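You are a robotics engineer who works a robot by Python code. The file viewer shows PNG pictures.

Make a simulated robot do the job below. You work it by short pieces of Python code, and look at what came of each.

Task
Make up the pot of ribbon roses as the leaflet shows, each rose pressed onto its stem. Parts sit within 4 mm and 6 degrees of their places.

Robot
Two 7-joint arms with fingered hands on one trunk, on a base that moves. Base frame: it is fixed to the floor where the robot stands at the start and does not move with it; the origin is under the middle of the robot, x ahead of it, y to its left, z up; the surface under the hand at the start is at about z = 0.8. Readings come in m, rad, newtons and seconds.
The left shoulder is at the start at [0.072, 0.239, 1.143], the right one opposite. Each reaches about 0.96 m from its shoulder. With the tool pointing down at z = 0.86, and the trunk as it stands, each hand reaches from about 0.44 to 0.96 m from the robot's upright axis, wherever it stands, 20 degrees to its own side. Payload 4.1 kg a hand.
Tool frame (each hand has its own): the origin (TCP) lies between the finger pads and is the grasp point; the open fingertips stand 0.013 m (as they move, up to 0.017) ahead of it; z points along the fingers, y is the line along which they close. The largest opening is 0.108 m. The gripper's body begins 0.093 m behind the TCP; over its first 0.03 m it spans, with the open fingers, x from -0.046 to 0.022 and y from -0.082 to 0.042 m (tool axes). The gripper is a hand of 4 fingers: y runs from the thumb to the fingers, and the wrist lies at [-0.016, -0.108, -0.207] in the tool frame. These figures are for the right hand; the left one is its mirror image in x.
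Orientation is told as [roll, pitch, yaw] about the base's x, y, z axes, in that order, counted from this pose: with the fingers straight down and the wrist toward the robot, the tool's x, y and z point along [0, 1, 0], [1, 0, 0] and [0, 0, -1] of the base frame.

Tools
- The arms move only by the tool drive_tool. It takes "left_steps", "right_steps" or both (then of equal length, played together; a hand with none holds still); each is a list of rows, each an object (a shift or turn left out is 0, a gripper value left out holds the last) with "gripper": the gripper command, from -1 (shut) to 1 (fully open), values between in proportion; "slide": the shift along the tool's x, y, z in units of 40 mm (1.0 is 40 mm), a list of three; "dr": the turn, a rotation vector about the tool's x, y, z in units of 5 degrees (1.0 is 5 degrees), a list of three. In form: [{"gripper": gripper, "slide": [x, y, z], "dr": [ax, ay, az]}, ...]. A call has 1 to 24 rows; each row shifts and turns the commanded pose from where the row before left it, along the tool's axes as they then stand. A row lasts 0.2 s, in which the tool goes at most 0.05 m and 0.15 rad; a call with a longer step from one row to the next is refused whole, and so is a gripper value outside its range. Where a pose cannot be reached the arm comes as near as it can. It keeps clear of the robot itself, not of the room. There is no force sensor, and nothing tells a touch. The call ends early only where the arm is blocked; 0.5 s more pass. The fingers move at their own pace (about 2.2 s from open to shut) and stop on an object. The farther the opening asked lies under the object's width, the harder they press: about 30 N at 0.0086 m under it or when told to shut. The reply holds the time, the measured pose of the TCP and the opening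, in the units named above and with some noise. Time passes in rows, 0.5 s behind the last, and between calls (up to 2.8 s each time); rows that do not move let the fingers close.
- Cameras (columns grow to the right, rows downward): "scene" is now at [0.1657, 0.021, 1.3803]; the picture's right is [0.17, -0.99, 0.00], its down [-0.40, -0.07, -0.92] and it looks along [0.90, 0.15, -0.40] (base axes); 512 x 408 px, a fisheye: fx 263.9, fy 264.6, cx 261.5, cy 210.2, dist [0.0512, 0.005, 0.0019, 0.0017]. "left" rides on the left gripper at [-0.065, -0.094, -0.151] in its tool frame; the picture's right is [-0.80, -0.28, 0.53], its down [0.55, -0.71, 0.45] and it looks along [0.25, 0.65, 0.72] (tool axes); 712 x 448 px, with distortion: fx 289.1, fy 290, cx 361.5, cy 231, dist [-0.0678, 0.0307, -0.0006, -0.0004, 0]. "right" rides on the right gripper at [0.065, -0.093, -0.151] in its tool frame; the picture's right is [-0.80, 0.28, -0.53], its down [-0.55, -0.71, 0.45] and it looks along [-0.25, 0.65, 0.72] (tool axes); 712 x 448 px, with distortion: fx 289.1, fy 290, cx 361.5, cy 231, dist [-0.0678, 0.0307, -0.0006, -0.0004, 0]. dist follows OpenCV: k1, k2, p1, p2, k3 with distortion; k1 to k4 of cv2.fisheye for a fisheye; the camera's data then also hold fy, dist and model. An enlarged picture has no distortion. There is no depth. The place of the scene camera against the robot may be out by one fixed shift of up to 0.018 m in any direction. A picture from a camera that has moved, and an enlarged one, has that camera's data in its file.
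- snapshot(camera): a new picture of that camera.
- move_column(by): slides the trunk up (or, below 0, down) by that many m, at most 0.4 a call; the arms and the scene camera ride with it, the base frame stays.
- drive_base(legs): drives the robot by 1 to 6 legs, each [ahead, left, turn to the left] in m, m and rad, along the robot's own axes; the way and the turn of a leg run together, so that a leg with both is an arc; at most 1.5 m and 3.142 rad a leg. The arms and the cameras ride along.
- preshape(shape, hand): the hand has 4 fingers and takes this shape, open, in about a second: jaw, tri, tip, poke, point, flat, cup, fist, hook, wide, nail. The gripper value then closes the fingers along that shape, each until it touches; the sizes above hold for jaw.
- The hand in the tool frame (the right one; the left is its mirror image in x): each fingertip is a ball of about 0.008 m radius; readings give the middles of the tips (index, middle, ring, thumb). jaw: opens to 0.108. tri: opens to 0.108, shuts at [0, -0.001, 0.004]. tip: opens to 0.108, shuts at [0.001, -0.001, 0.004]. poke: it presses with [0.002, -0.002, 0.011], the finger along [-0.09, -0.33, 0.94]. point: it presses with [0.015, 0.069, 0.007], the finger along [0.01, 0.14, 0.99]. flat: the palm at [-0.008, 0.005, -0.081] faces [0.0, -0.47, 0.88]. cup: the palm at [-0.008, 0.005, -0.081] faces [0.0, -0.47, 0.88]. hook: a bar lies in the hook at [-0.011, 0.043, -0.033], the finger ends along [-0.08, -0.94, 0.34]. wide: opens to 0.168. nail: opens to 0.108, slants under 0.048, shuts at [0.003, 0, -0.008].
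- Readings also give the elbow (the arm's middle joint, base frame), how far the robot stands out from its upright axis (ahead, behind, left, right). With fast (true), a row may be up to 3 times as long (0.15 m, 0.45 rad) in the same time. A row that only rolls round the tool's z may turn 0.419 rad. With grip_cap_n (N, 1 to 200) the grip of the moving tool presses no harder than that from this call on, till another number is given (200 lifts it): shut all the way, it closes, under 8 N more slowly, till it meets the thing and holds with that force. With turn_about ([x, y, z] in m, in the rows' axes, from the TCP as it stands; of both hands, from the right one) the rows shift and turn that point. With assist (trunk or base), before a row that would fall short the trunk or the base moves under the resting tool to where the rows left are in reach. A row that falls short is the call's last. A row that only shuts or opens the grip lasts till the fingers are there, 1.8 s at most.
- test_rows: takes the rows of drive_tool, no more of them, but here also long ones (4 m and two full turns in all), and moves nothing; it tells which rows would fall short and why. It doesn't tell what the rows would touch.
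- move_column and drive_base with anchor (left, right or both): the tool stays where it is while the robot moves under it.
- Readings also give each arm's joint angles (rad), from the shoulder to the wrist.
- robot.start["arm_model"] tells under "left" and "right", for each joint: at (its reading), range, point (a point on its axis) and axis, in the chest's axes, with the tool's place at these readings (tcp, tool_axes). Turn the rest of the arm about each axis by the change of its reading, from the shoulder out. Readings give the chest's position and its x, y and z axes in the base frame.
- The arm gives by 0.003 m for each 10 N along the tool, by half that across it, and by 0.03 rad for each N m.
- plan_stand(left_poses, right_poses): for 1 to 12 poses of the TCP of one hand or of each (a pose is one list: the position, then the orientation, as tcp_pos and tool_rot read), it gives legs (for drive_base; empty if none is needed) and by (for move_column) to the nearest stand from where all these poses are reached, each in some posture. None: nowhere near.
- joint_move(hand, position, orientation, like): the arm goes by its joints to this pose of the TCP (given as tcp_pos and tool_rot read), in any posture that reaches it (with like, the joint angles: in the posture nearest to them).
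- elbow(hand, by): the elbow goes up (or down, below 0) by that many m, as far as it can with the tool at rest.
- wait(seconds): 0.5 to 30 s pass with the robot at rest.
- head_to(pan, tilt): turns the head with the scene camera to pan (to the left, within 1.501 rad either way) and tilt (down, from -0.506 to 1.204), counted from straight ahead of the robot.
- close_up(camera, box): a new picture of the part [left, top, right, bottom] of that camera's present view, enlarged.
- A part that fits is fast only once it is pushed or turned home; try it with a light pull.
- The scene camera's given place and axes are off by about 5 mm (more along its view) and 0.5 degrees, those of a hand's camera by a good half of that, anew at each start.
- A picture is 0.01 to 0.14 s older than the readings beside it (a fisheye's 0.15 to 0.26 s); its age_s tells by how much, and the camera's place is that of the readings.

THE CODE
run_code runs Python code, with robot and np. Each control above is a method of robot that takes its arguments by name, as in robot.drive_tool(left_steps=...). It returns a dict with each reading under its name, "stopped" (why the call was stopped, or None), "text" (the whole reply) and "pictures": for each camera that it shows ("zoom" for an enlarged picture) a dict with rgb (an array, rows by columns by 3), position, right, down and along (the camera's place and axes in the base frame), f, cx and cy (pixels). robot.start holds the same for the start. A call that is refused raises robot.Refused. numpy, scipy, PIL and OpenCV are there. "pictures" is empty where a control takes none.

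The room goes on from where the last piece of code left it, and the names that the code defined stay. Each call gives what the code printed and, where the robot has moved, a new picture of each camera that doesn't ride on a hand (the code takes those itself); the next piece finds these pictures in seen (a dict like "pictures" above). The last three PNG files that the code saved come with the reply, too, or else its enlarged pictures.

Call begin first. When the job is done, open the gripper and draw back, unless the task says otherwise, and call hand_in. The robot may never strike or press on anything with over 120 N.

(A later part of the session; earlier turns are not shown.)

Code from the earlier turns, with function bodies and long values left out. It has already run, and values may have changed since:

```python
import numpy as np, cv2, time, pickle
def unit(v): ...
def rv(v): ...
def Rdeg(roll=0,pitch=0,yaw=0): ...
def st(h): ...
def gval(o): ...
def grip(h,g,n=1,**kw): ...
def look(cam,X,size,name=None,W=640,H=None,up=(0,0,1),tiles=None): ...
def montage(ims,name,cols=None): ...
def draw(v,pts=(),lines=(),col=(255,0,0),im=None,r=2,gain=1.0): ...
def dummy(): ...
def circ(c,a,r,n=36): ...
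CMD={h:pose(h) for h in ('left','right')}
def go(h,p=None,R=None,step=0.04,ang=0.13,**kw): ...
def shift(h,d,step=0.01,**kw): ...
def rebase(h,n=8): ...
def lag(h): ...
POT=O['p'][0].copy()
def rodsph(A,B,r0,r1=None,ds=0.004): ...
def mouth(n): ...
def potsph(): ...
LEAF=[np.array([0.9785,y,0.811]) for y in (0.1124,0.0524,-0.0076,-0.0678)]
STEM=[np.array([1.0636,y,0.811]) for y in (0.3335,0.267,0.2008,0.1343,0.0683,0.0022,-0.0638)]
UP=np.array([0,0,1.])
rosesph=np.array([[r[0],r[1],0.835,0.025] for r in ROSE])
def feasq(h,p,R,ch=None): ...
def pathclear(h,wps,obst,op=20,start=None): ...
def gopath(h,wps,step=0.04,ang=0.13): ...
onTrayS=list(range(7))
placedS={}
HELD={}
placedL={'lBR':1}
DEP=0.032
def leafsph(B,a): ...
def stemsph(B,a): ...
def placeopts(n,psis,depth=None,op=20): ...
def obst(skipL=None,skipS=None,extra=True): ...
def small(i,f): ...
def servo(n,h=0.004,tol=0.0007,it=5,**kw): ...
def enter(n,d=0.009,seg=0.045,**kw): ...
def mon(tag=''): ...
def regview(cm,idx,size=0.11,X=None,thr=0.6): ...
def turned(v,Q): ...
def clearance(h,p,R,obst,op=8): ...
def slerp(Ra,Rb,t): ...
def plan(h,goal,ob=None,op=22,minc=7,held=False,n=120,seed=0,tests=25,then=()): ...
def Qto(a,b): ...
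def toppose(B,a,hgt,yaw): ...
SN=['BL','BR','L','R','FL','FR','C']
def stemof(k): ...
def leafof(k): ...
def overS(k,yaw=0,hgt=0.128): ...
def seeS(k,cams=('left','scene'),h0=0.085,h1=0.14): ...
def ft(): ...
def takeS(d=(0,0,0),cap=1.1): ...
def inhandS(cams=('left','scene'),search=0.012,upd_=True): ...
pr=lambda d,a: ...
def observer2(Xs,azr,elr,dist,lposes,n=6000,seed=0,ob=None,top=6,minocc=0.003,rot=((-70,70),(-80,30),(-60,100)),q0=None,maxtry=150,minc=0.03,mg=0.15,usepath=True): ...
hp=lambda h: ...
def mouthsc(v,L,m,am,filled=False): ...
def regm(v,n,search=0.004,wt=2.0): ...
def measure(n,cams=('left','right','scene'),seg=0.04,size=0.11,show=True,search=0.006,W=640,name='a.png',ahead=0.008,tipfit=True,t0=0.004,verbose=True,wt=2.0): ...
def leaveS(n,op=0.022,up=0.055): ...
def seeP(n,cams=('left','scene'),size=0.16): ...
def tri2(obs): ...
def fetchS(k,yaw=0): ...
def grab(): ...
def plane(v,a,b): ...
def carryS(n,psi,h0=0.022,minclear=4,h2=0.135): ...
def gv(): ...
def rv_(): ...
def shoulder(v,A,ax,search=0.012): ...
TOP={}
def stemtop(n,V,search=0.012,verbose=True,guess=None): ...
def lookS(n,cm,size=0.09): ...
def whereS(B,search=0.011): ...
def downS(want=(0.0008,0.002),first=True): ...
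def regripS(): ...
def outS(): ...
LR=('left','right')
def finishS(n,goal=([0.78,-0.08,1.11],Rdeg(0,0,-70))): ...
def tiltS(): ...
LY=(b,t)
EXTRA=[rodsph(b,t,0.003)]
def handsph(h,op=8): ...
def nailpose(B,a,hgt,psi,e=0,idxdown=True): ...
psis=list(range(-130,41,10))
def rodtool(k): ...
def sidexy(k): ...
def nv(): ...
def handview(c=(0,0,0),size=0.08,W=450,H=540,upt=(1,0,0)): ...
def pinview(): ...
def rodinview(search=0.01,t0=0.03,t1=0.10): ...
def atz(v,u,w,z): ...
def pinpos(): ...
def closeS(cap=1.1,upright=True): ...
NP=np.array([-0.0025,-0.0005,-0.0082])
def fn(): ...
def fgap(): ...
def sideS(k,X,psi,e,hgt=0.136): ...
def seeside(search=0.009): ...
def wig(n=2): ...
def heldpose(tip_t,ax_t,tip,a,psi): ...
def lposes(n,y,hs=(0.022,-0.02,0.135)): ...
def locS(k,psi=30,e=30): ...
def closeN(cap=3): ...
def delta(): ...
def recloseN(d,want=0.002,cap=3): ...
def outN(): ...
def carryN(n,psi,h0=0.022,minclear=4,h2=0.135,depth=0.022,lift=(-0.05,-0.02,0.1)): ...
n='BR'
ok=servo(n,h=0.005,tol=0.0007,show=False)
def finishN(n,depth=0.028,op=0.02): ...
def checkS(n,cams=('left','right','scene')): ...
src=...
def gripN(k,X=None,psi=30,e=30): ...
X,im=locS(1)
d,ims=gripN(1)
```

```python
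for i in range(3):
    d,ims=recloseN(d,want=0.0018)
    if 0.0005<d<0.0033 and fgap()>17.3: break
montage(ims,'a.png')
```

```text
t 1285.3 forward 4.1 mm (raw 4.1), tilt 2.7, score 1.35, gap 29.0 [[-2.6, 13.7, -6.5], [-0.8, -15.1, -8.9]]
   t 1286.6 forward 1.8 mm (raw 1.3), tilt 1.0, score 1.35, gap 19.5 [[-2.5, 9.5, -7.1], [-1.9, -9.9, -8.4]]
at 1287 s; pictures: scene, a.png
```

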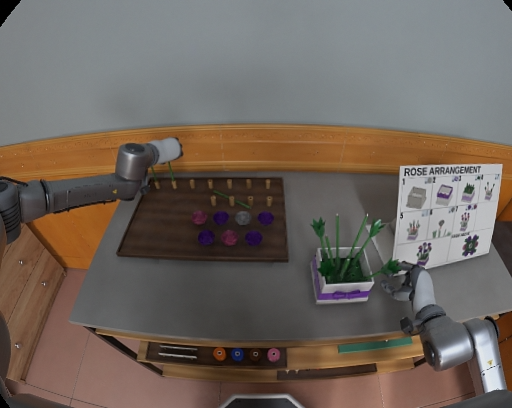

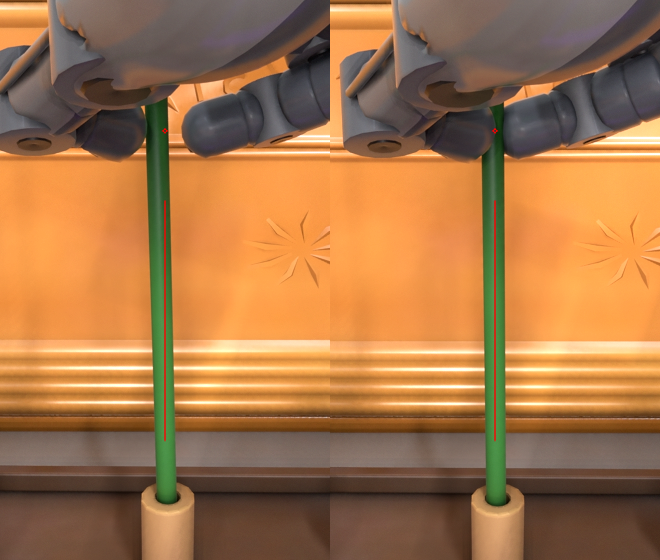

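```python
ims=outN(); montage(ims,'c.png'); n='FR'; placeopts(n,list(range(-120,-59,10)),depth=0.028,op=14)
if fgap()<16.5: raise RuntimeError('check grip')
carryN(n,-100); V=measure(n,search=0.01)
```

```text
t 1288.9 forward 0.2 mm (raw 1.3), tilt -1.9, score 1.38, gap 17.6 [[-2.8, 7.6, -7.3], [-1.9, -9.9, -8.4]]
   left score 1.31 off 4.9 1.3
   scene score 1.39 off 5.0 1.7
   tip [(1.2, 0.77), (3.6, 0.58)]
in hand tip [-123.3   -7.4   53.6] axis [ 0.885  0.049 -0.463] turned 2.3 [[-2.8, 7.6, -7.3], [9.4, -3.7, -56.2], [-1.9, -9.9, -8.4]]
FR    4  10  13  10   7   4   2
   -120-110-100 -90 -80 -70 -60
clear hand [81, 46, 14] part [19, 16]
to the right hand 72
plan 2 [108, 116]
1299.2 19.0 [[-4.0, 9.3, -6.8], [-2.0, -9.5, -9.0]]
in hand: score 1.25 0.87 tip [-0.1207 -0.0157  0.0578] axis [ 0.865   0.1053 -0.4907] turned 3.8
1301.2 19.0 [[-4.0, 9.3, -6.8], [-2.0, -9.5, -9.0]]
   ['left 1.30 [-1.6  0.4]', 'right 1.00 [0.4 0.8]', 'scene 1.08 [-0.7 -2.1]']
   left score 1.09 off -1.7 -1.9
   right score 1.21 off -0.9 -1.0
   scene score 0.92 off -4.6 -4.6
   tip [(-0.6, 0.91), (-1.2, 0.81), (-0.2, 0.69)]
tip above mouth 20.0 mm, sideways [-3.   0.2 -0.7] |3.12| tilt 0.6
at 1301 s; pictures: scene, c.png, a.png
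```

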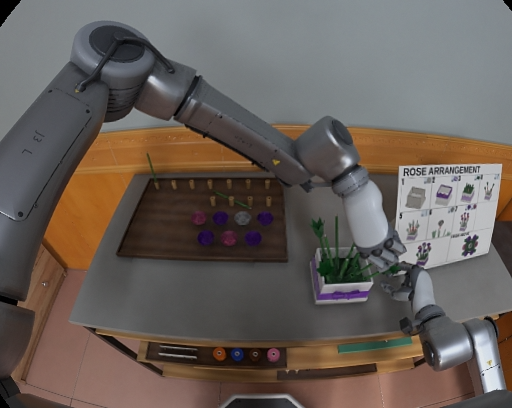

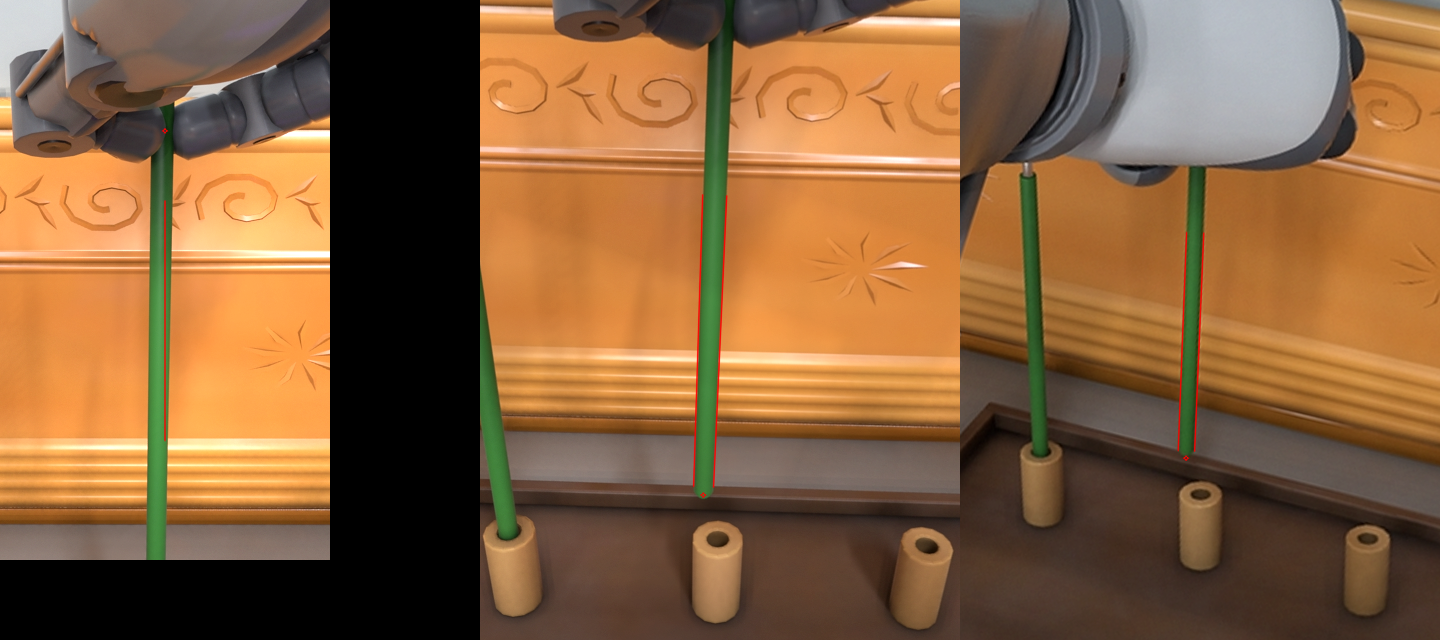

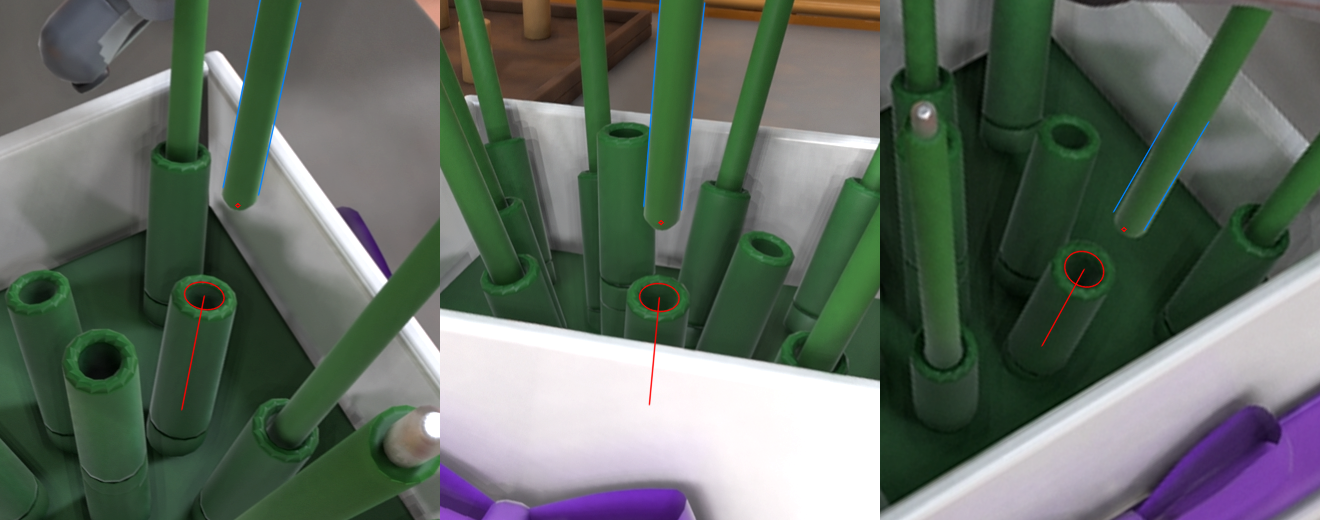

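```python
ok=servo(n,h=0.005,tol=0.0007,show=False); ims=list(HELD['ims']); print(fgap())
if ok: enter(n,show=False); ims+=HELD['ims']
montage([small(i,0.9) for i in ims],'a.png',3); print(ok,fgap(),fn())
```

```text
tip above mouth 6.7 mm, sideways [ 1.9 -0.2  0.5] |1.99| tilt 0.8 ['left 1.25 [-0.6 -0.2]', 'right 0.97 [0.6 0.9]', 'scene 1.03 [-0.6 -2.2]']
tip above mouth 3.2 mm, sideways [0.8 0.6 0.3] |0.98| tilt 0.6 ['left 1.13 [-2.2 -0.8]', 'right 0.94 [0.5 0.8]', 'scene 0.86 [-0.6 -1.9]']
tip above mouth 5.3 mm, sideways [-0.1 -1.5 -0.2] |1.49| tilt 0.3 ['left 1.22 [-2.  0.]', 'right 0.95 [0.4 1. ]', 'scene 0.97 [-0.7 -1.7]']
tip above mouth 4.5 mm, sideways [-0.5  1.   0. ] |1.09| tilt 0.6 ['left 1.23 [-1.1  0.3]', 'right 0.98 [0.5 0.8]', 'scene 0.98 [-0.6 -2.1]']
tip above mouth 6.4 mm, sideways [ 0.3 -0.2  0. ] |0.30| tilt 0.9 ['left 1.22 [-2.3  0.5]', 'right 0.98 [0.6 1. ]', 'scene 0.87 [-0.6 -2.1]']
19.0
lag [ 3.6  1.7 -0.3]
tip above mouth -10.1 mm, sideways [0.3 0.9 0.2] |0.93| tilt 0.2 ['left 1.03 [-3.1 -0.4]', 'right 0.86 [0.5 0.9]', 'scene 0.74 [-0.8 -1.8]']
True 19.0 [[-4.0, 9.3, -6.8], [-2.0, -9.5, -9.0]]
at 1306 s; pictures: scene, a.png
```

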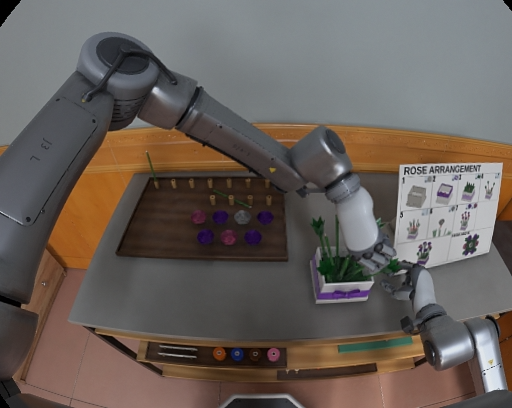

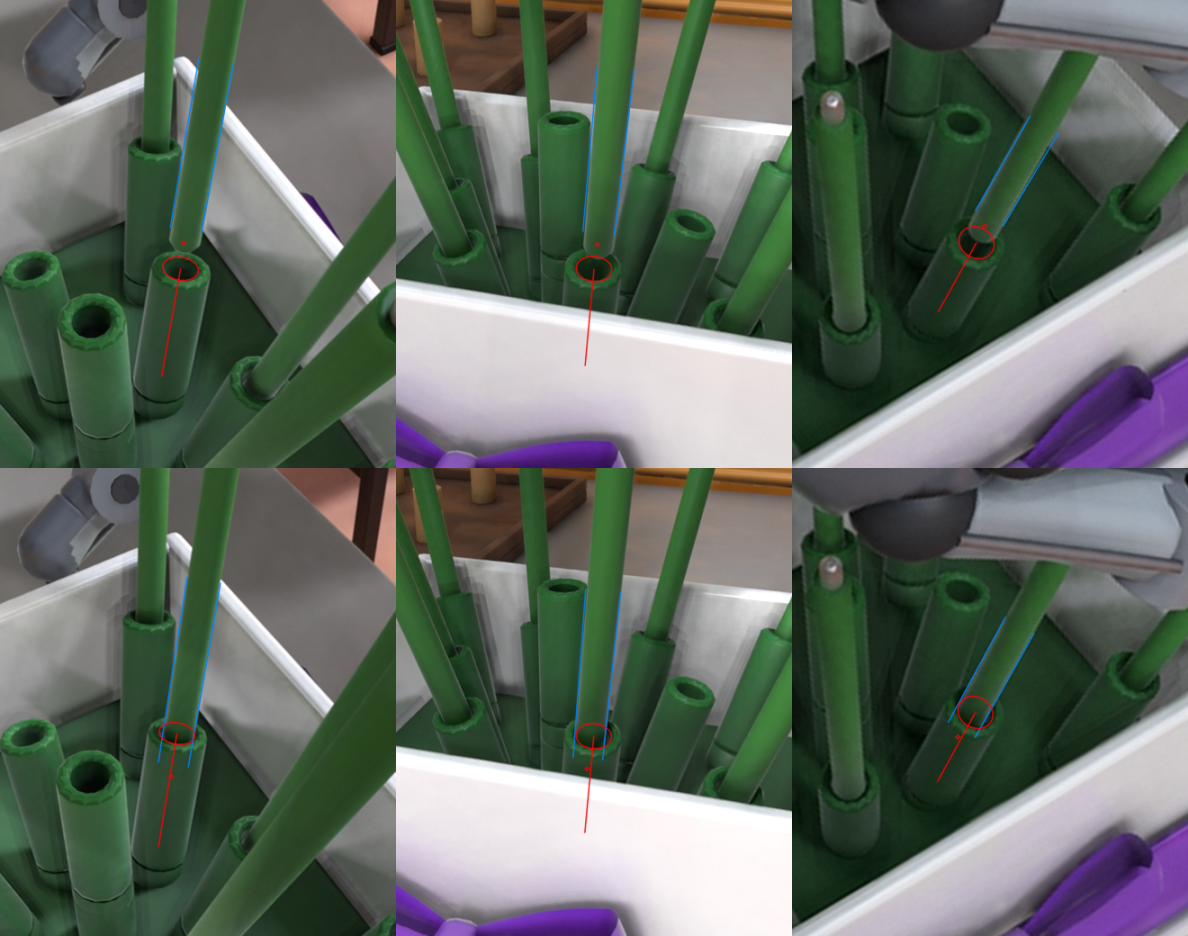

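```python
im=finishN(n,depth=0.026); V,ims=checkS(n); montage([im]+ims,'a.png')
```

```text
clear [15, 19]
[3.1 3.3 0.5] 19.0
at 1311 s; pictures: scene, a.png
```

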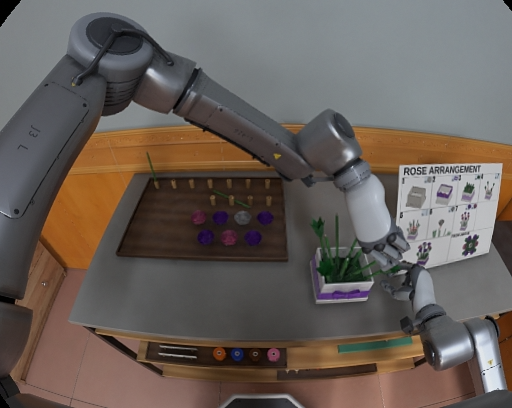

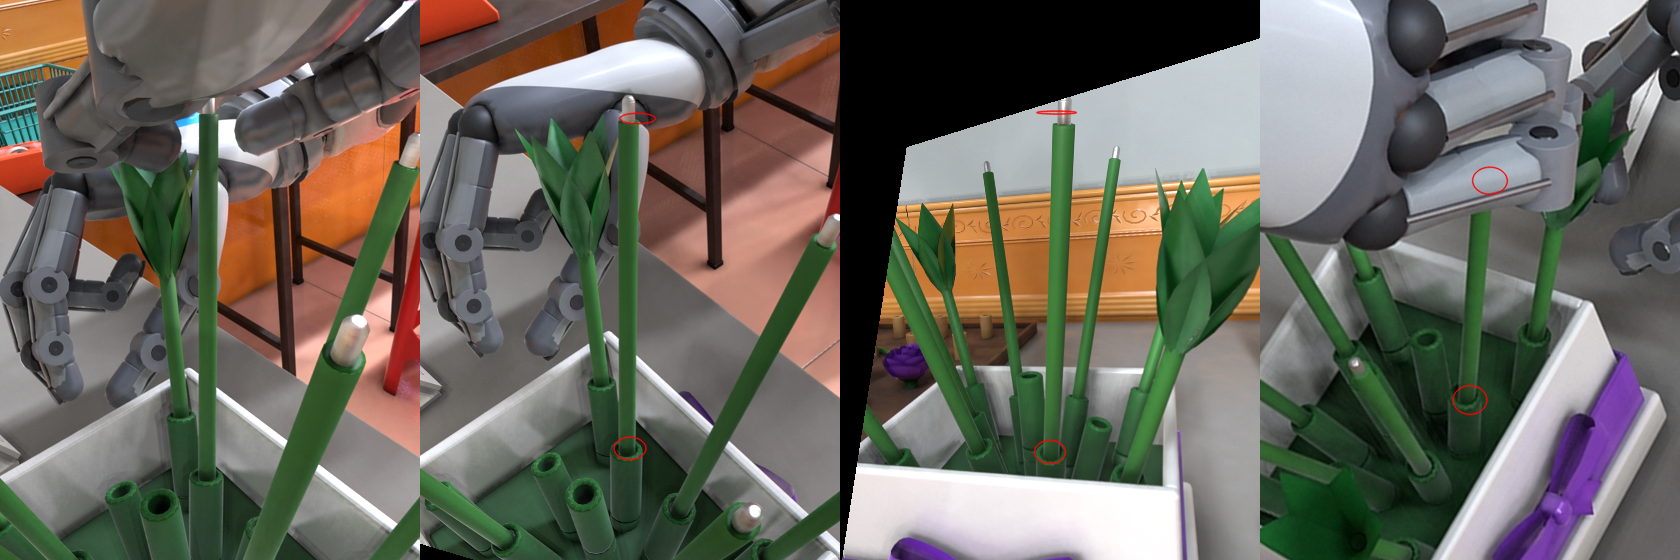

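```python
X,im=locS(0,psi=10); 
HELD.update(tip=np.array([-0.121,-0.01,0.058]),ax=unit([0.865,0.07,-0.495]))
placeopts('R',list(range(-30,41,10)),depth=0.028,op=18); placeopts('C',list(range(-130,41,10)),depth=0.028,op=18)
m,am=mouth('R'); m2,am2=mouth('C')
O=observer2([m+am*0.003,m+am*0.035],(60,115),(15,42),(0.18,0.32),lposes('R',10),n=40000,maxtry=2500,rot=((-30,70),(-20,85),(-70,40)))
montage([im],'a.png')
```

```text
plan 1 [28]
   stem at grip height, tool mm [-69.7  -1.   75.8] scores 1.31 0.97
top off by [  2.    2.4 149.5] True
R    3   7   9   4   1   0   2   .
   -30 -20 -10   0  10  20  30  40
C   14  14  15  14  14  14  14  14  15  14  14  14  14  14  15  14  14  14
  -130-120-110-100 -90 -80 -70 -60 -50 -40 -30 -20 -10   0  10  20  30  40
0 [ 0.6045 -0.3688  0.875 ] [ -4.  76. -47.] az 107 el 40 D 0.18 occl 12 clear 32 left 41 [ 0.24  0.99 -0.26  1.54 -1.56  1.96 -2.08]
1 [ 0.6136 -0.3386  0.8809] [54. 78.  8.] az 108 el 40 D 0.19 occl 12 clear 32 left 45 [ 0.21  0.9  -0.21  1.51 -1.46  1.91 -2.14]
2 [ 0.5995 -0.3755  0.8787] [28. 82. -8.] az 108 el 37 D 0.19 occl 12 clear 30 left 51 [ 0.31  1.02 -0.41  1.43 -1.43  1.96 -2.27]
3 [ 0.5715 -0.3418  0.883 ] [  3.  84. -51.] az 92 el 37 D 0.18 occl 12 clear 35 left 33 [ 0.07  0.89 -0.09  1.64 -1.49  1.96 -1.9 ]
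4 [ 0.6179 -0.3509  0.8846] [ 18.  83. -29.] az 112 el 38 D 0.19 occl 12 clear 33 left 54 [ 0.27  0.94 -0.27  1.47 -1.46  1.96 -2.07]
5 [ 0.6258 -0.3646  0.8767] [  2.  78. -46.] az 112 el 37 D 0.20 occl 12 clear 33 left 61 [ 0.26  0.94 -0.22  1.48 -1.55  1.96 -2.04]
5825 {'clear': 1479, 'left': 3, 'ik': 1}
at 1318 s; pictures: scene, a.png
```

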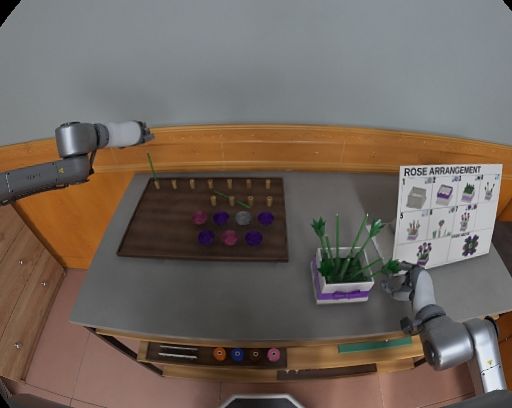

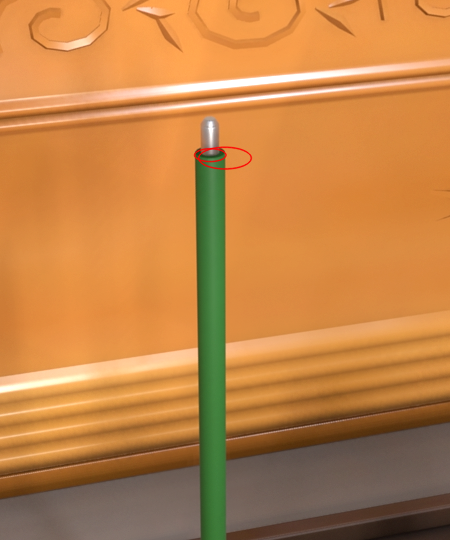

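```python
src='''
def stemline(n):
    m,am=mouth(n)
    if n in TOP: return TOP[n][0]-TOP[n][1]*0.1495,TOP[n][1]
    a=unit(am+unit(np.r_[am[:2],0]+1e-9)*(0.05 if n!='C' else 0)); return m-a*DEP,a
def leafline(n):
    m,am=mouth(n); a=unit(am+unit(np.r_[am[:2],0])*0.045); return m-a*DEP,a
placedR={}; onTrayR=list(range(7))
def obst(skipL=None,skipS=None,extra=True):
    o=[rosesph,potsph()]+[stemsph(STEM[j],UP) for j in onTrayS if j!=skipS]
    o+=[leafsph(*leafline(n)) for n in placedL]+[stemsph(*stemline(n)) for n in placedS]
    o+=[rodsph(b,b+[0,0,0.026],0.008) for b in LEAF+STEM]+(EXTRA if extra else [])
    return np.concatenate(o)
'''
open('lib16.py','a').write(src); exec(src); ob=obst(); print(TOP.keys())
print('          ',''.join('%4d'%x for x in psis))
for e in (30,45):
  for dp in (0.016,0.026):
    for n in ['R']:
        m,am=mouth(n); s=''
        for ps in psis:
            p,R=nailpose(m-am*dp,am,0.138,ps,e); c=clearance('left',p,R,ob,14)*1000
            s+=('%4d'%min(c,99) if feasq('left',p,R) is not None else '   .')
        print('%s e%d d%d '%(n,e,dp*1e3),s)
dummy()
```

```text
dict_keys(['L', 'FL'])
           -130-120-110-100 -90 -80 -70 -60 -50 -40 -30 -20 -10   0  10  20  30  40
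R e30 d16     .   9   9   9  10  11  12  11  11  11  13  16  19  22  19  18  17  17
R e30 d26     .   1   0   0   2   3   4   2   2   2   4   7  11  13  10   9   9  11
R e45 d16     .   .   9   9  10  12  13  13  13  14  17  20  25  29  29  26  24  21
R e45 d26     .   .   0   0   2   5   5   5   5   6   9  13  17  23  22  19  16  15
at 1318 s; pictures: z.png
```

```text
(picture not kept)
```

```python
a_=np.array([np.cos(np.radians(38)),0.06,-np.sin(np.radians(38))]); HELD.update(ax=unit(a_),tip=NP-unit(a_)*0.139)
placeopts('R',list(range(-30,41,10)),depth=0.026,op=16)
m,am=mouth('R')
O=observer2([m+am*0.003,m+am*0.035,m2+am2*0.003],(60,112),(15,42),(0.19,0.32),lposes('R',0,(0.022,-0.026,0.135)),n=40000,maxtry=2500,rot=((-30,70),(-20,85),(-70,40)))
O=[o for o in O if abs(o[2][5])<1.93] or O
p,R,q=O[0]; print(pathclear('right',[(p,R)],obst(),10)); gopath('right',[(p,R)],step=0.02,ang=0.1); rebase('right',1); st('right')
v=look('right',POT+[0,0,0.02],0.16,W=700,H=640); montage([draw(v,[],[circ(*mouth(k),0.0035) for k in SN],gain=1.3)],'a.png')
```

```text
R   10  14  18  18  14  12  11  11
   -30 -20 -10   0  10  20  30  40
0 [ 0.6207 -0.3596  0.8755] [ 12.  74. -38.] az 106 el 40 D 0.20 occl 10 clear 33 left 54 [ 0.19  0.9  -0.1   1.56 -1.62  1.96 -2.02]
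1 [ 0.6156 -0.362   0.8779] [38. 77. -4.] az 107 el 39 D 0.20 occl 10 clear 32 left 56 [ 0.24  0.94 -0.23  1.48 -1.51  1.94 -2.22]
2 [ 0.6093 -0.3475  0.887 ] [54. 78.  8.] az 105 el 40 D 0.20 occl 10 clear 38 left 53 [ 0.2   0.93 -0.2   1.51 -1.44  1.91 -2.15]
3 [ 0.613  -0.3533  0.8699] [  5.  68. -62.] az 94 el 40 D 0.21 occl 10 clear 33 left 42 [ 0.04  0.78  0.13  1.76 -1.78  1.96 -1.75]
4 [ 0.6721 -0.4163  0.8522] [ 45.  16. -19.] az 64 el 34 D 0.25 occl 10 clear 30 left 71 [-0.31  1.21 -0.07  1.85 -1.52  0.62 -2.54]
5 [ 0.6082 -0.3458  0.8792] [  7.  77. -53.] az 99 el 38 D 0.20 occl 10 clear 35 left 53 [ 0.09  0.83  0.01  1.64 -1.61  1.96 -1.84]
5415 {'clear': 1145, 'ik': 1, 'left': 1}
[32]
right p [ 0.6092 -0.3479  0.8854] rpy [54.2  78.15  8.14] open 0.0101 q [0.216, 1.051, -0.354, 1.539, -1.319, 1.772, -2.173] t 1322.4
at 1322 s; pictures: scene, a.png
```

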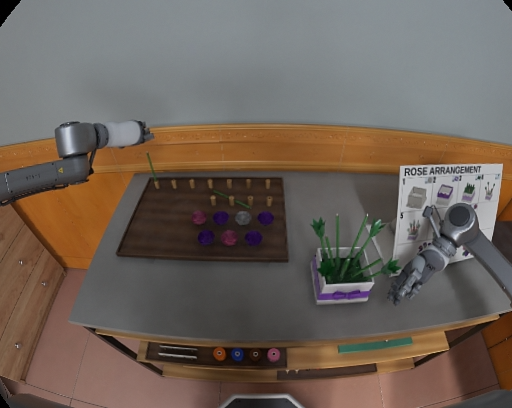

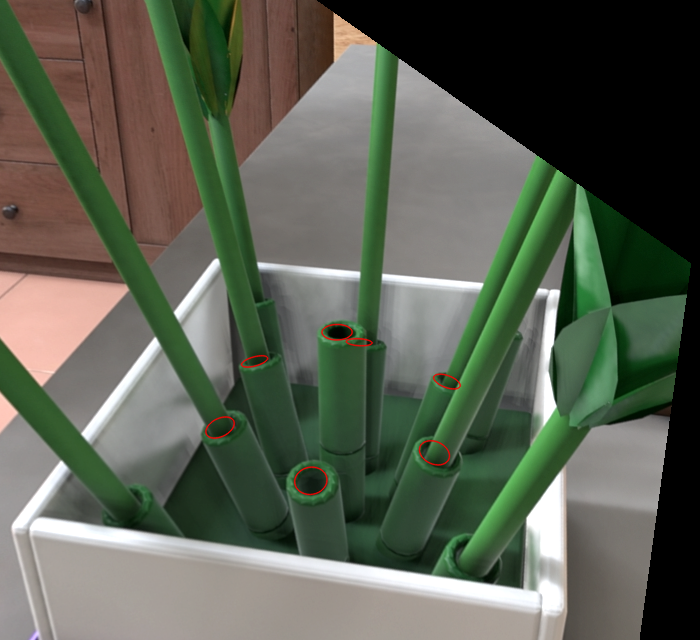

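```python
src='''
def gripN(k,X=None,psi=30,e=30,hgt=0.136):
    if X is None: X=STEM[k]+UP*0.1495
    grip('left',gval(0.018),n=2); sideS(k,X,psi,e,hgt); im,d=delta()
    if abs(d)>0.008: montage([im],'a.png'); raise RuntimeError('look first')
    d,ims=closeN()
    for i in range(4):
        if 0.0005<d<0.0033 and fgap()>17.3: break
        d,ims=recloseN(d,want=0.0018)
    return d,ims
'''
open('lib16.py','a').write(src); exec(src)
d,ims=gripN(0,STEM[0]+[0.001,0.002,0.1495],psi=0,e=38,hgt=0.139); montage(ims,'a.png')
```

```text
plan 1 [28]
   t 1327.2 forward 5.8 mm (raw 5.8), tilt -1.2, score 1.30, gap 35.0 [[-2.4, 17.8, -7.1], [-1.3, -17.1, -9.4]]
   t 1327.2 forward 5.8 mm (raw 5.8), tilt -1.2, score 1.30, gap 35.0 [[-2.4, 17.8, -7.1], [-1.3, -17.1, -9.4]]
   t 1328.6 forward 7.6 mm (raw 5.9), tilt -1.4, score 1.28, gap 14.9 [[-3.4, 7.9, -6.8], [-1.7, -6.8, -8.1]]
   t 1330.7 forward 1.0 mm (raw 1.0), tilt -1.4, score 1.34, gap 27.3 [[-1.6, 13.9, -7.4], [-1.1, -13.4, -8.8]]
   t 1332.0 forward 2.9 mm (raw 1.9), tilt -0.8, score 1.33, gap 17.8 [[-3.6, 8.9, -6.6], [-3.1, -8.7, -9.4]]
at 1332 s; pictures: scene, a.png
```

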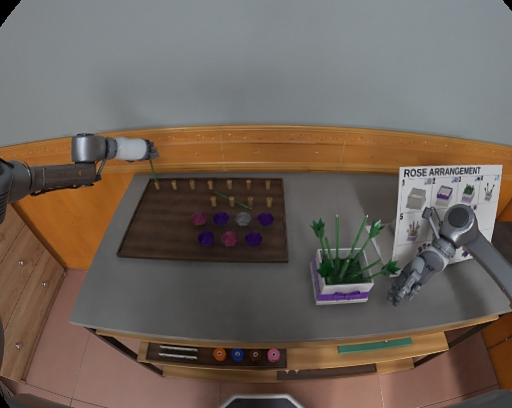

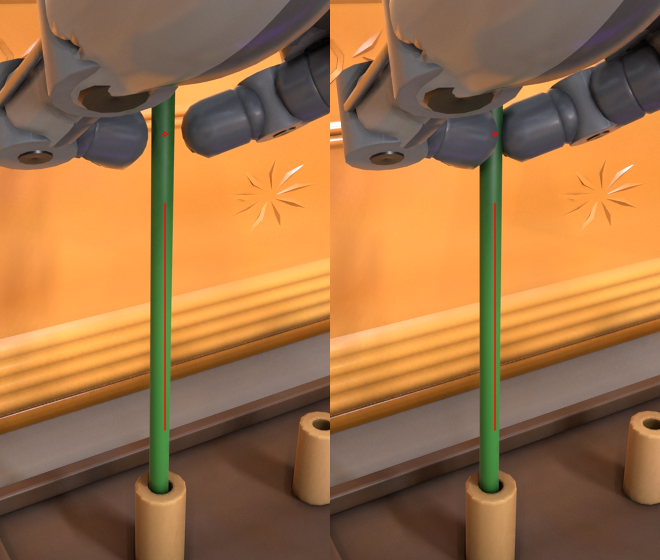

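```python
for i in range(4):
    d,ims=recloseN(d,want=0.0014)
    if 0.0002<d<0.0024 and fgap()>17.9: break
else: raise RuntimeError('not centred')
ims=outN(); montage(ims,'c.png'); n='R'; placeopts(n,list(range(-30,31,10)),depth=0.026,op=14)
if fgap()<16.8: raise RuntimeError('check grip')
carryN(n,-3,lift=(-0.06,-0.05,0.1)); V=measure(n,search=0.01,cams=LR)
```

```text
t 1334.1 forward -4.4 mm (raw -4.4), tilt -2.2, score 1.33, gap 29.4 [[-3.3, 14.1, -6.8], [-0.6, -15.1, -8.4]]
   t 1335.3 forward 0.9 mm (raw -0.3), tilt -1.0, score 1.34, gap 18.1 [[-3.1, 9.1, -6.1], [-2.3, -8.7, -9.5]]
   t 1336.9 forward 1.1 mm (raw -0.0), tilt -4.5, score 1.40, gap 18.1 [[-3.1, 9.1, -6.1], [-2.3, -8.7, -9.5]]
   left score 1.25 off 9.4 2.8
   scene score 1.38 off 4.0 -0.5
   tip [(-0.2, 0.66), (1.2, 0.63)]
in hand tip [-113.4   -8.3   74.9] axis [ 0.808  0.069 -0.585] turned 4.2 [[-3.1, 9.1, -6.1], [9.4, -4.1, -57.3], [-2.3, -8.7, -9.5]]
R    9  12  16  15  11   9   8
   -30 -20 -10   0  10  20  30
clear hand [91, 57, 21] part [38, 17]
to the right hand 63
plan 2 [122, 112]
1345.1 18.4 [[-3.0, 9.5, -6.7], [-2.3, -8.7, -9.5]]
in hand: score 1.24 0.81 tip [-0.1149 -0.0093  0.0766] axis [ 0.8084  0.0684 -0.5846] turned 0.1
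1347.7 18.4 [[-3.0, 9.5, -6.7], [-2.3, -8.7, -9.5]]
   ['left 0.82 [ 1.2 -3.5]', 'right 0.93 [-0.8 -1. ]']
   left score 1.06 off -2.1 -2.1
   right score 0.89 off 5.3 4.7
   tip [(1.3, 0.46), (-0.2, 0.72)]
tip above mouth 23.7 mm, sideways [-6.4  3.3  1. ] |7.24| tilt 1.6
at 1348 s; pictures: scene, c.png, a.png
```

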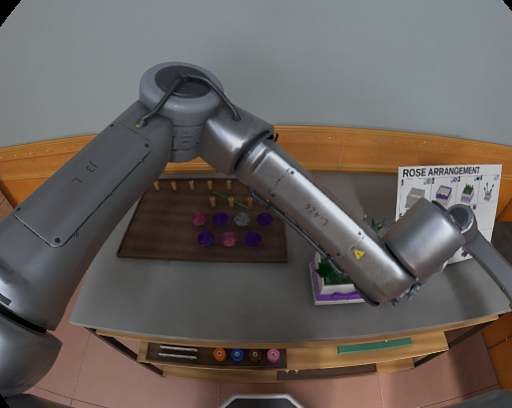

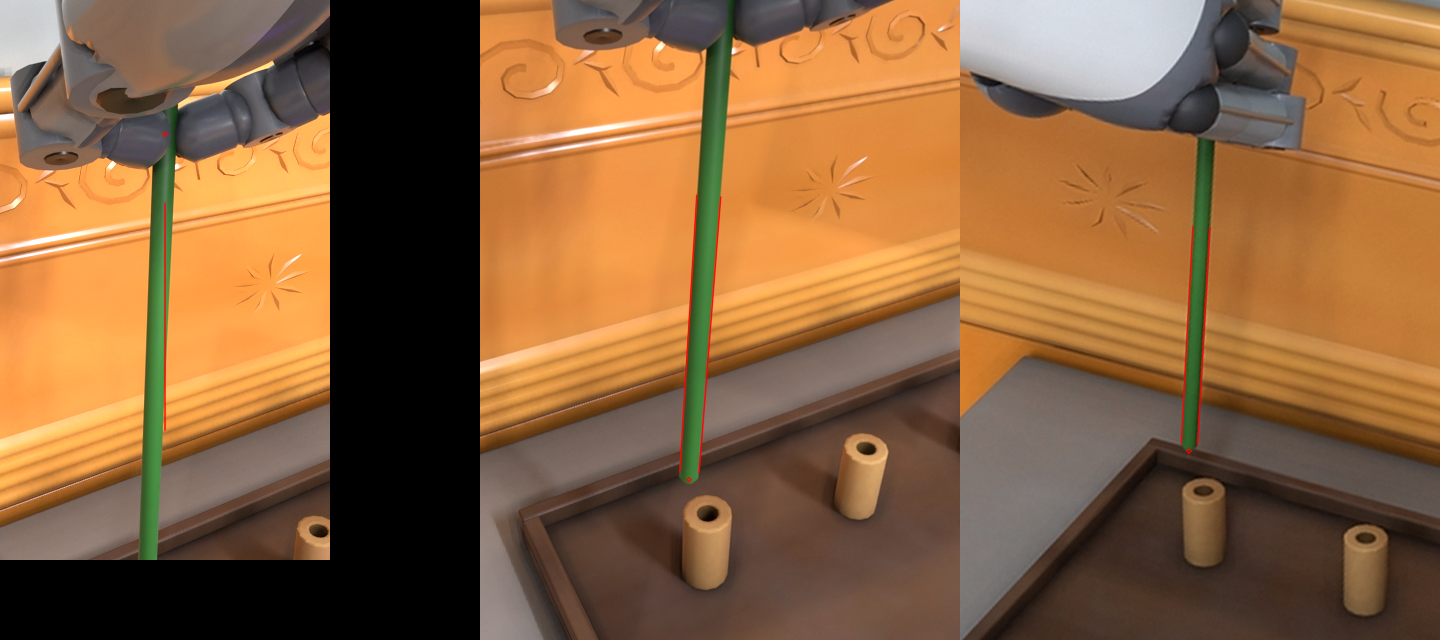

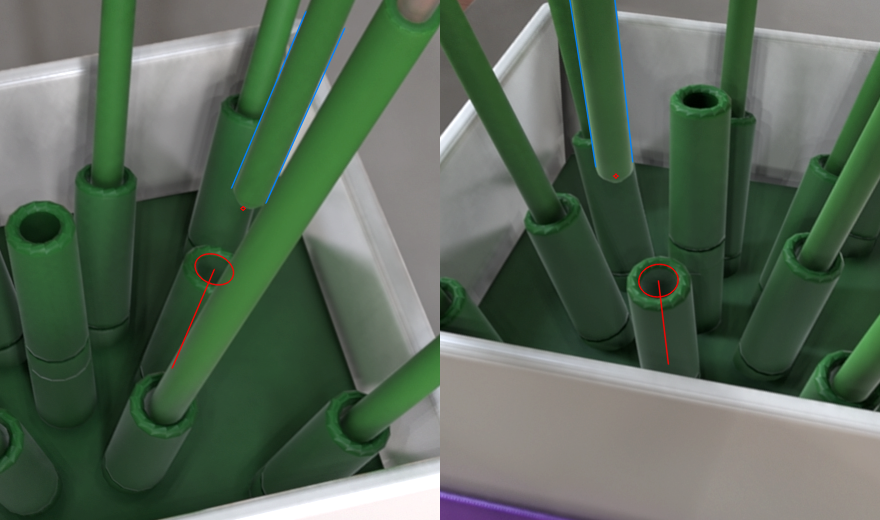

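```python
def align2(n,h,dpsi):
    m,am=mouth(n); tp,ax=HELD['w']; p,R=CMD['left']; Q=rv(am*np.radians(dpsi))@rv(np.cross(ax,am))
    return go('left',m+am*h+Q@(p-tp),Q@R,step=0.008,ang=0.06)
align2(n,0.012,-8); V=measure(n,search=0.006,cams=LR); print(fgap())
```

```text
['left 1.06 [ 0.4 -1.6]', 'right 0.92 [-0.9 -1. ]']
   left score 1.19 off 0.7 0.9
   right score 0.94 off -1.5 -1.4
   tip [(1.4, 0.63), (-0.2, 0.73)]
tip above mouth 12.0 mm, sideways [-1.9 -0.3 -0.1] |1.92| tilt 0.9 
18.4
at 1349 s; pictures: scene, a.png
```

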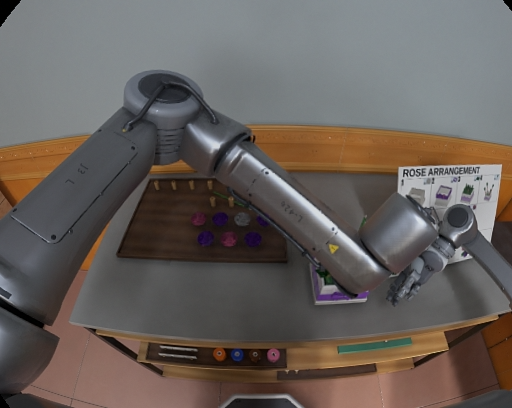

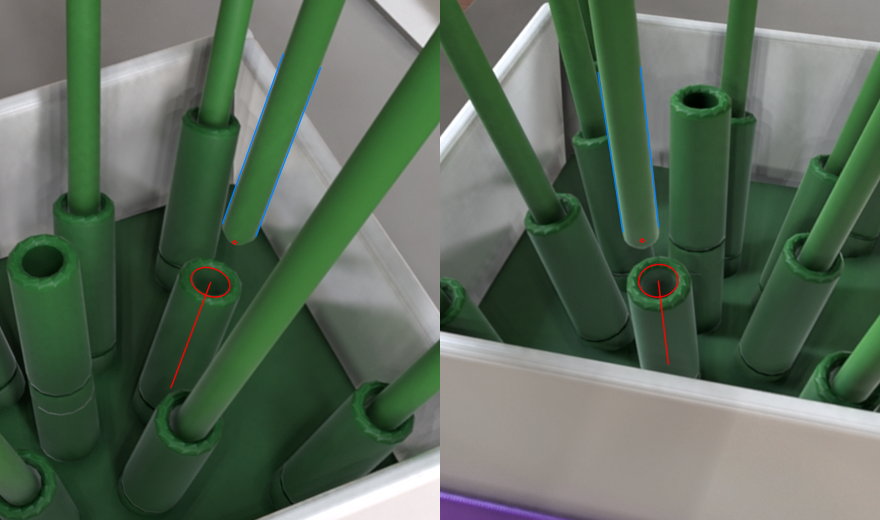

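```python
ok=servo(n,h=0.005,tol=0.0007,show=False,cams=LR); ims=list(HELD['ims']); print(fgap())
if ok: enter(n,show=False,cams=LR); ims+=HELD['ims']
montage(ims,'a.png'); print(ok,fgap(),fn())
```

```text
tip above mouth 3.8 mm, sideways [ 1.2 -0.3 -0.1] |1.21| tilt 0.9 ['left 0.99 [-0.1 -1.6]', 'right 0.86 [-0.8 -0.9]']
tip above mouth 6.5 mm, sideways [-0.3 -0.3 -0.1] |0.43| tilt 0.9 ['left 0.99 [ 0.  -1.5]', 'right 0.90 [-0.9 -0.8]']
18.4
lag [-2.1  1.3  2.4]
tip above mouth -8.2 mm, sideways [-0.7 -0.3 -0.1] |0.81| tilt 0.5 ['left 0.73 [-0.5 -2.7]', 'right 0.73 [-0.1 -0.6]']
True 18.4 [[-3.0, 9.5, -6.7], [-2.3, -8.7, -9.5]]
at 1352 s; pictures: scene, a.png
```

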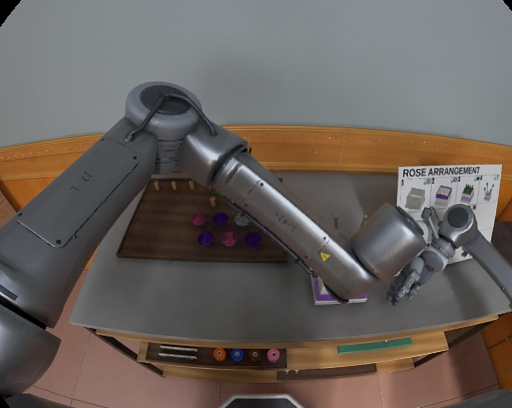

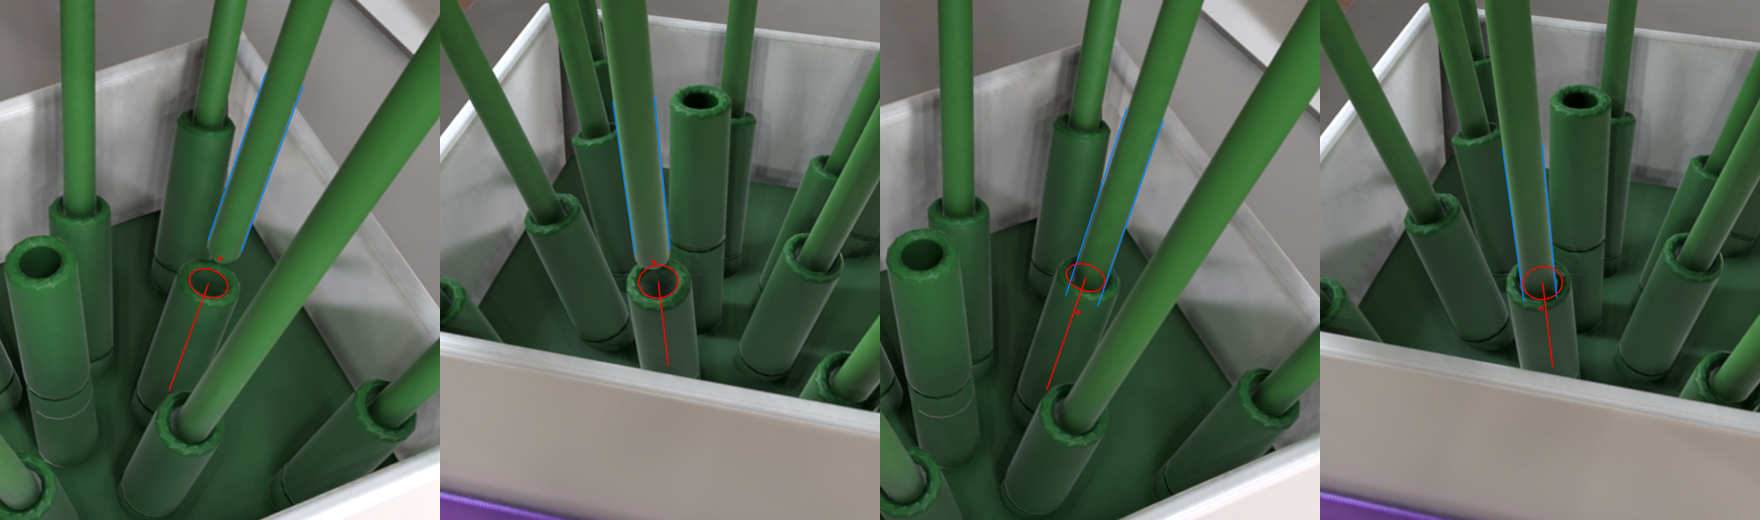

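```python
im=finishN(n,depth=0.026); V,ims=checkS(n,('left',))
w=plan('left',([0.93,0.06,1.0],Rdeg(0,0,-32)),op=20,minc=12); gopath('left',w,step=0.035); rebase('left',1)
V,i2=checkS(n,('scene',)); montage([im]+ims+i2,'a.png')
vs=look('scene',[0.99,0.06,0.82],0.24,W=800,H=600); vl=look('left',[0.99,0.06,0.82],0.24,W=800,H=600)
montage([draw(v,list(LY),gain=1.3) for v in (vs,vl)],'b.png')
```

```text
clear [18, 26]
[-1.4  0.3  0.9] 18.4
plan 1 [27]
at 1359 s; pictures: scene, a.png, b.png
```

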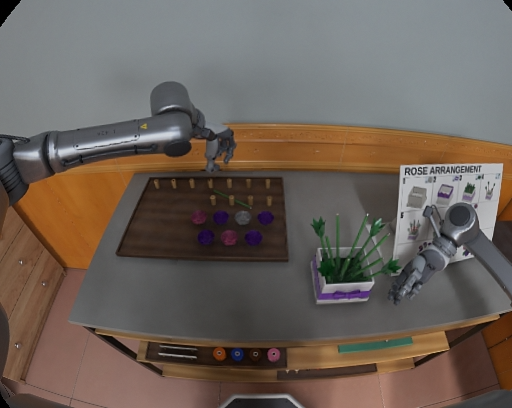

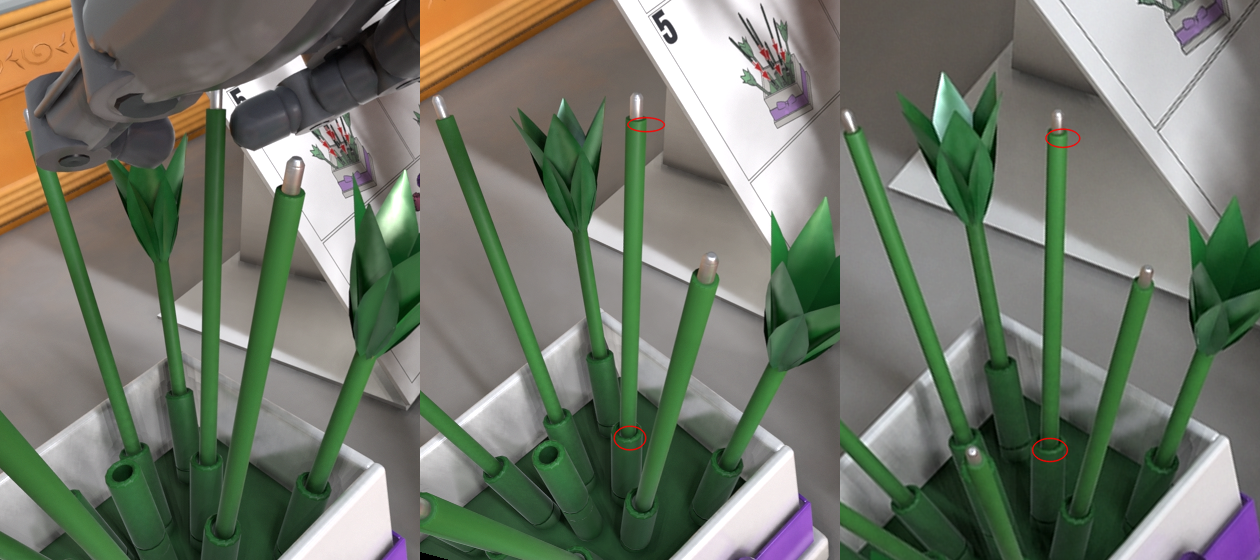

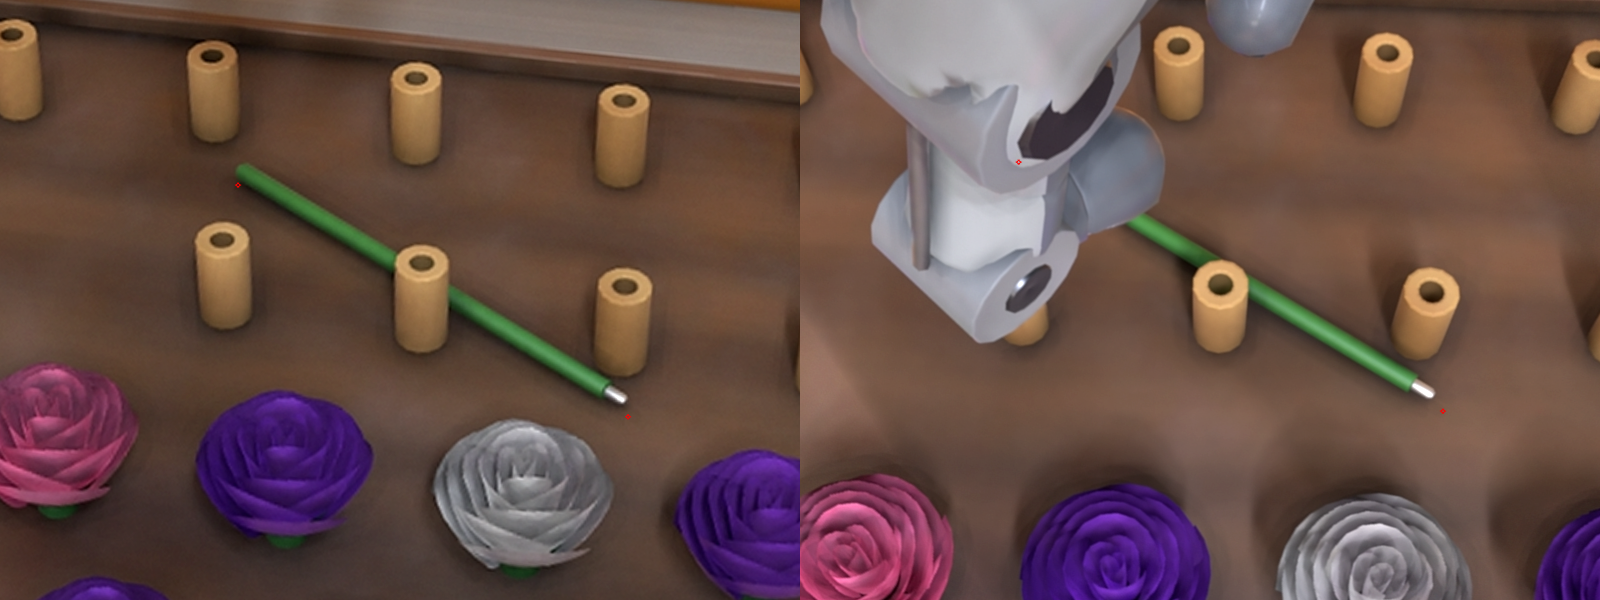

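```python
go('left',[1.0,0.13,1.0],Rdeg(0,0,-32),step=0.03); rebase('left',1); go('left',[1.0,0.13,1.0],Rdeg(0,0,-32))
vl=look('left',[0.97,0.08,0.82],0.32,W=1000,H=900,up=(1,0,0)); vs=look('scene',[0.97,0.08,0.82],0.32,W=1000,H=900)
montage([draw(v,list(LY),[circ(b+UP*0.031,UP,0.0075) for b in STEM+LEAF],gain=1.3) for v in (vl,vs)],'a.png')
```

```text
at 1362 s; pictures: scene, a.png
```

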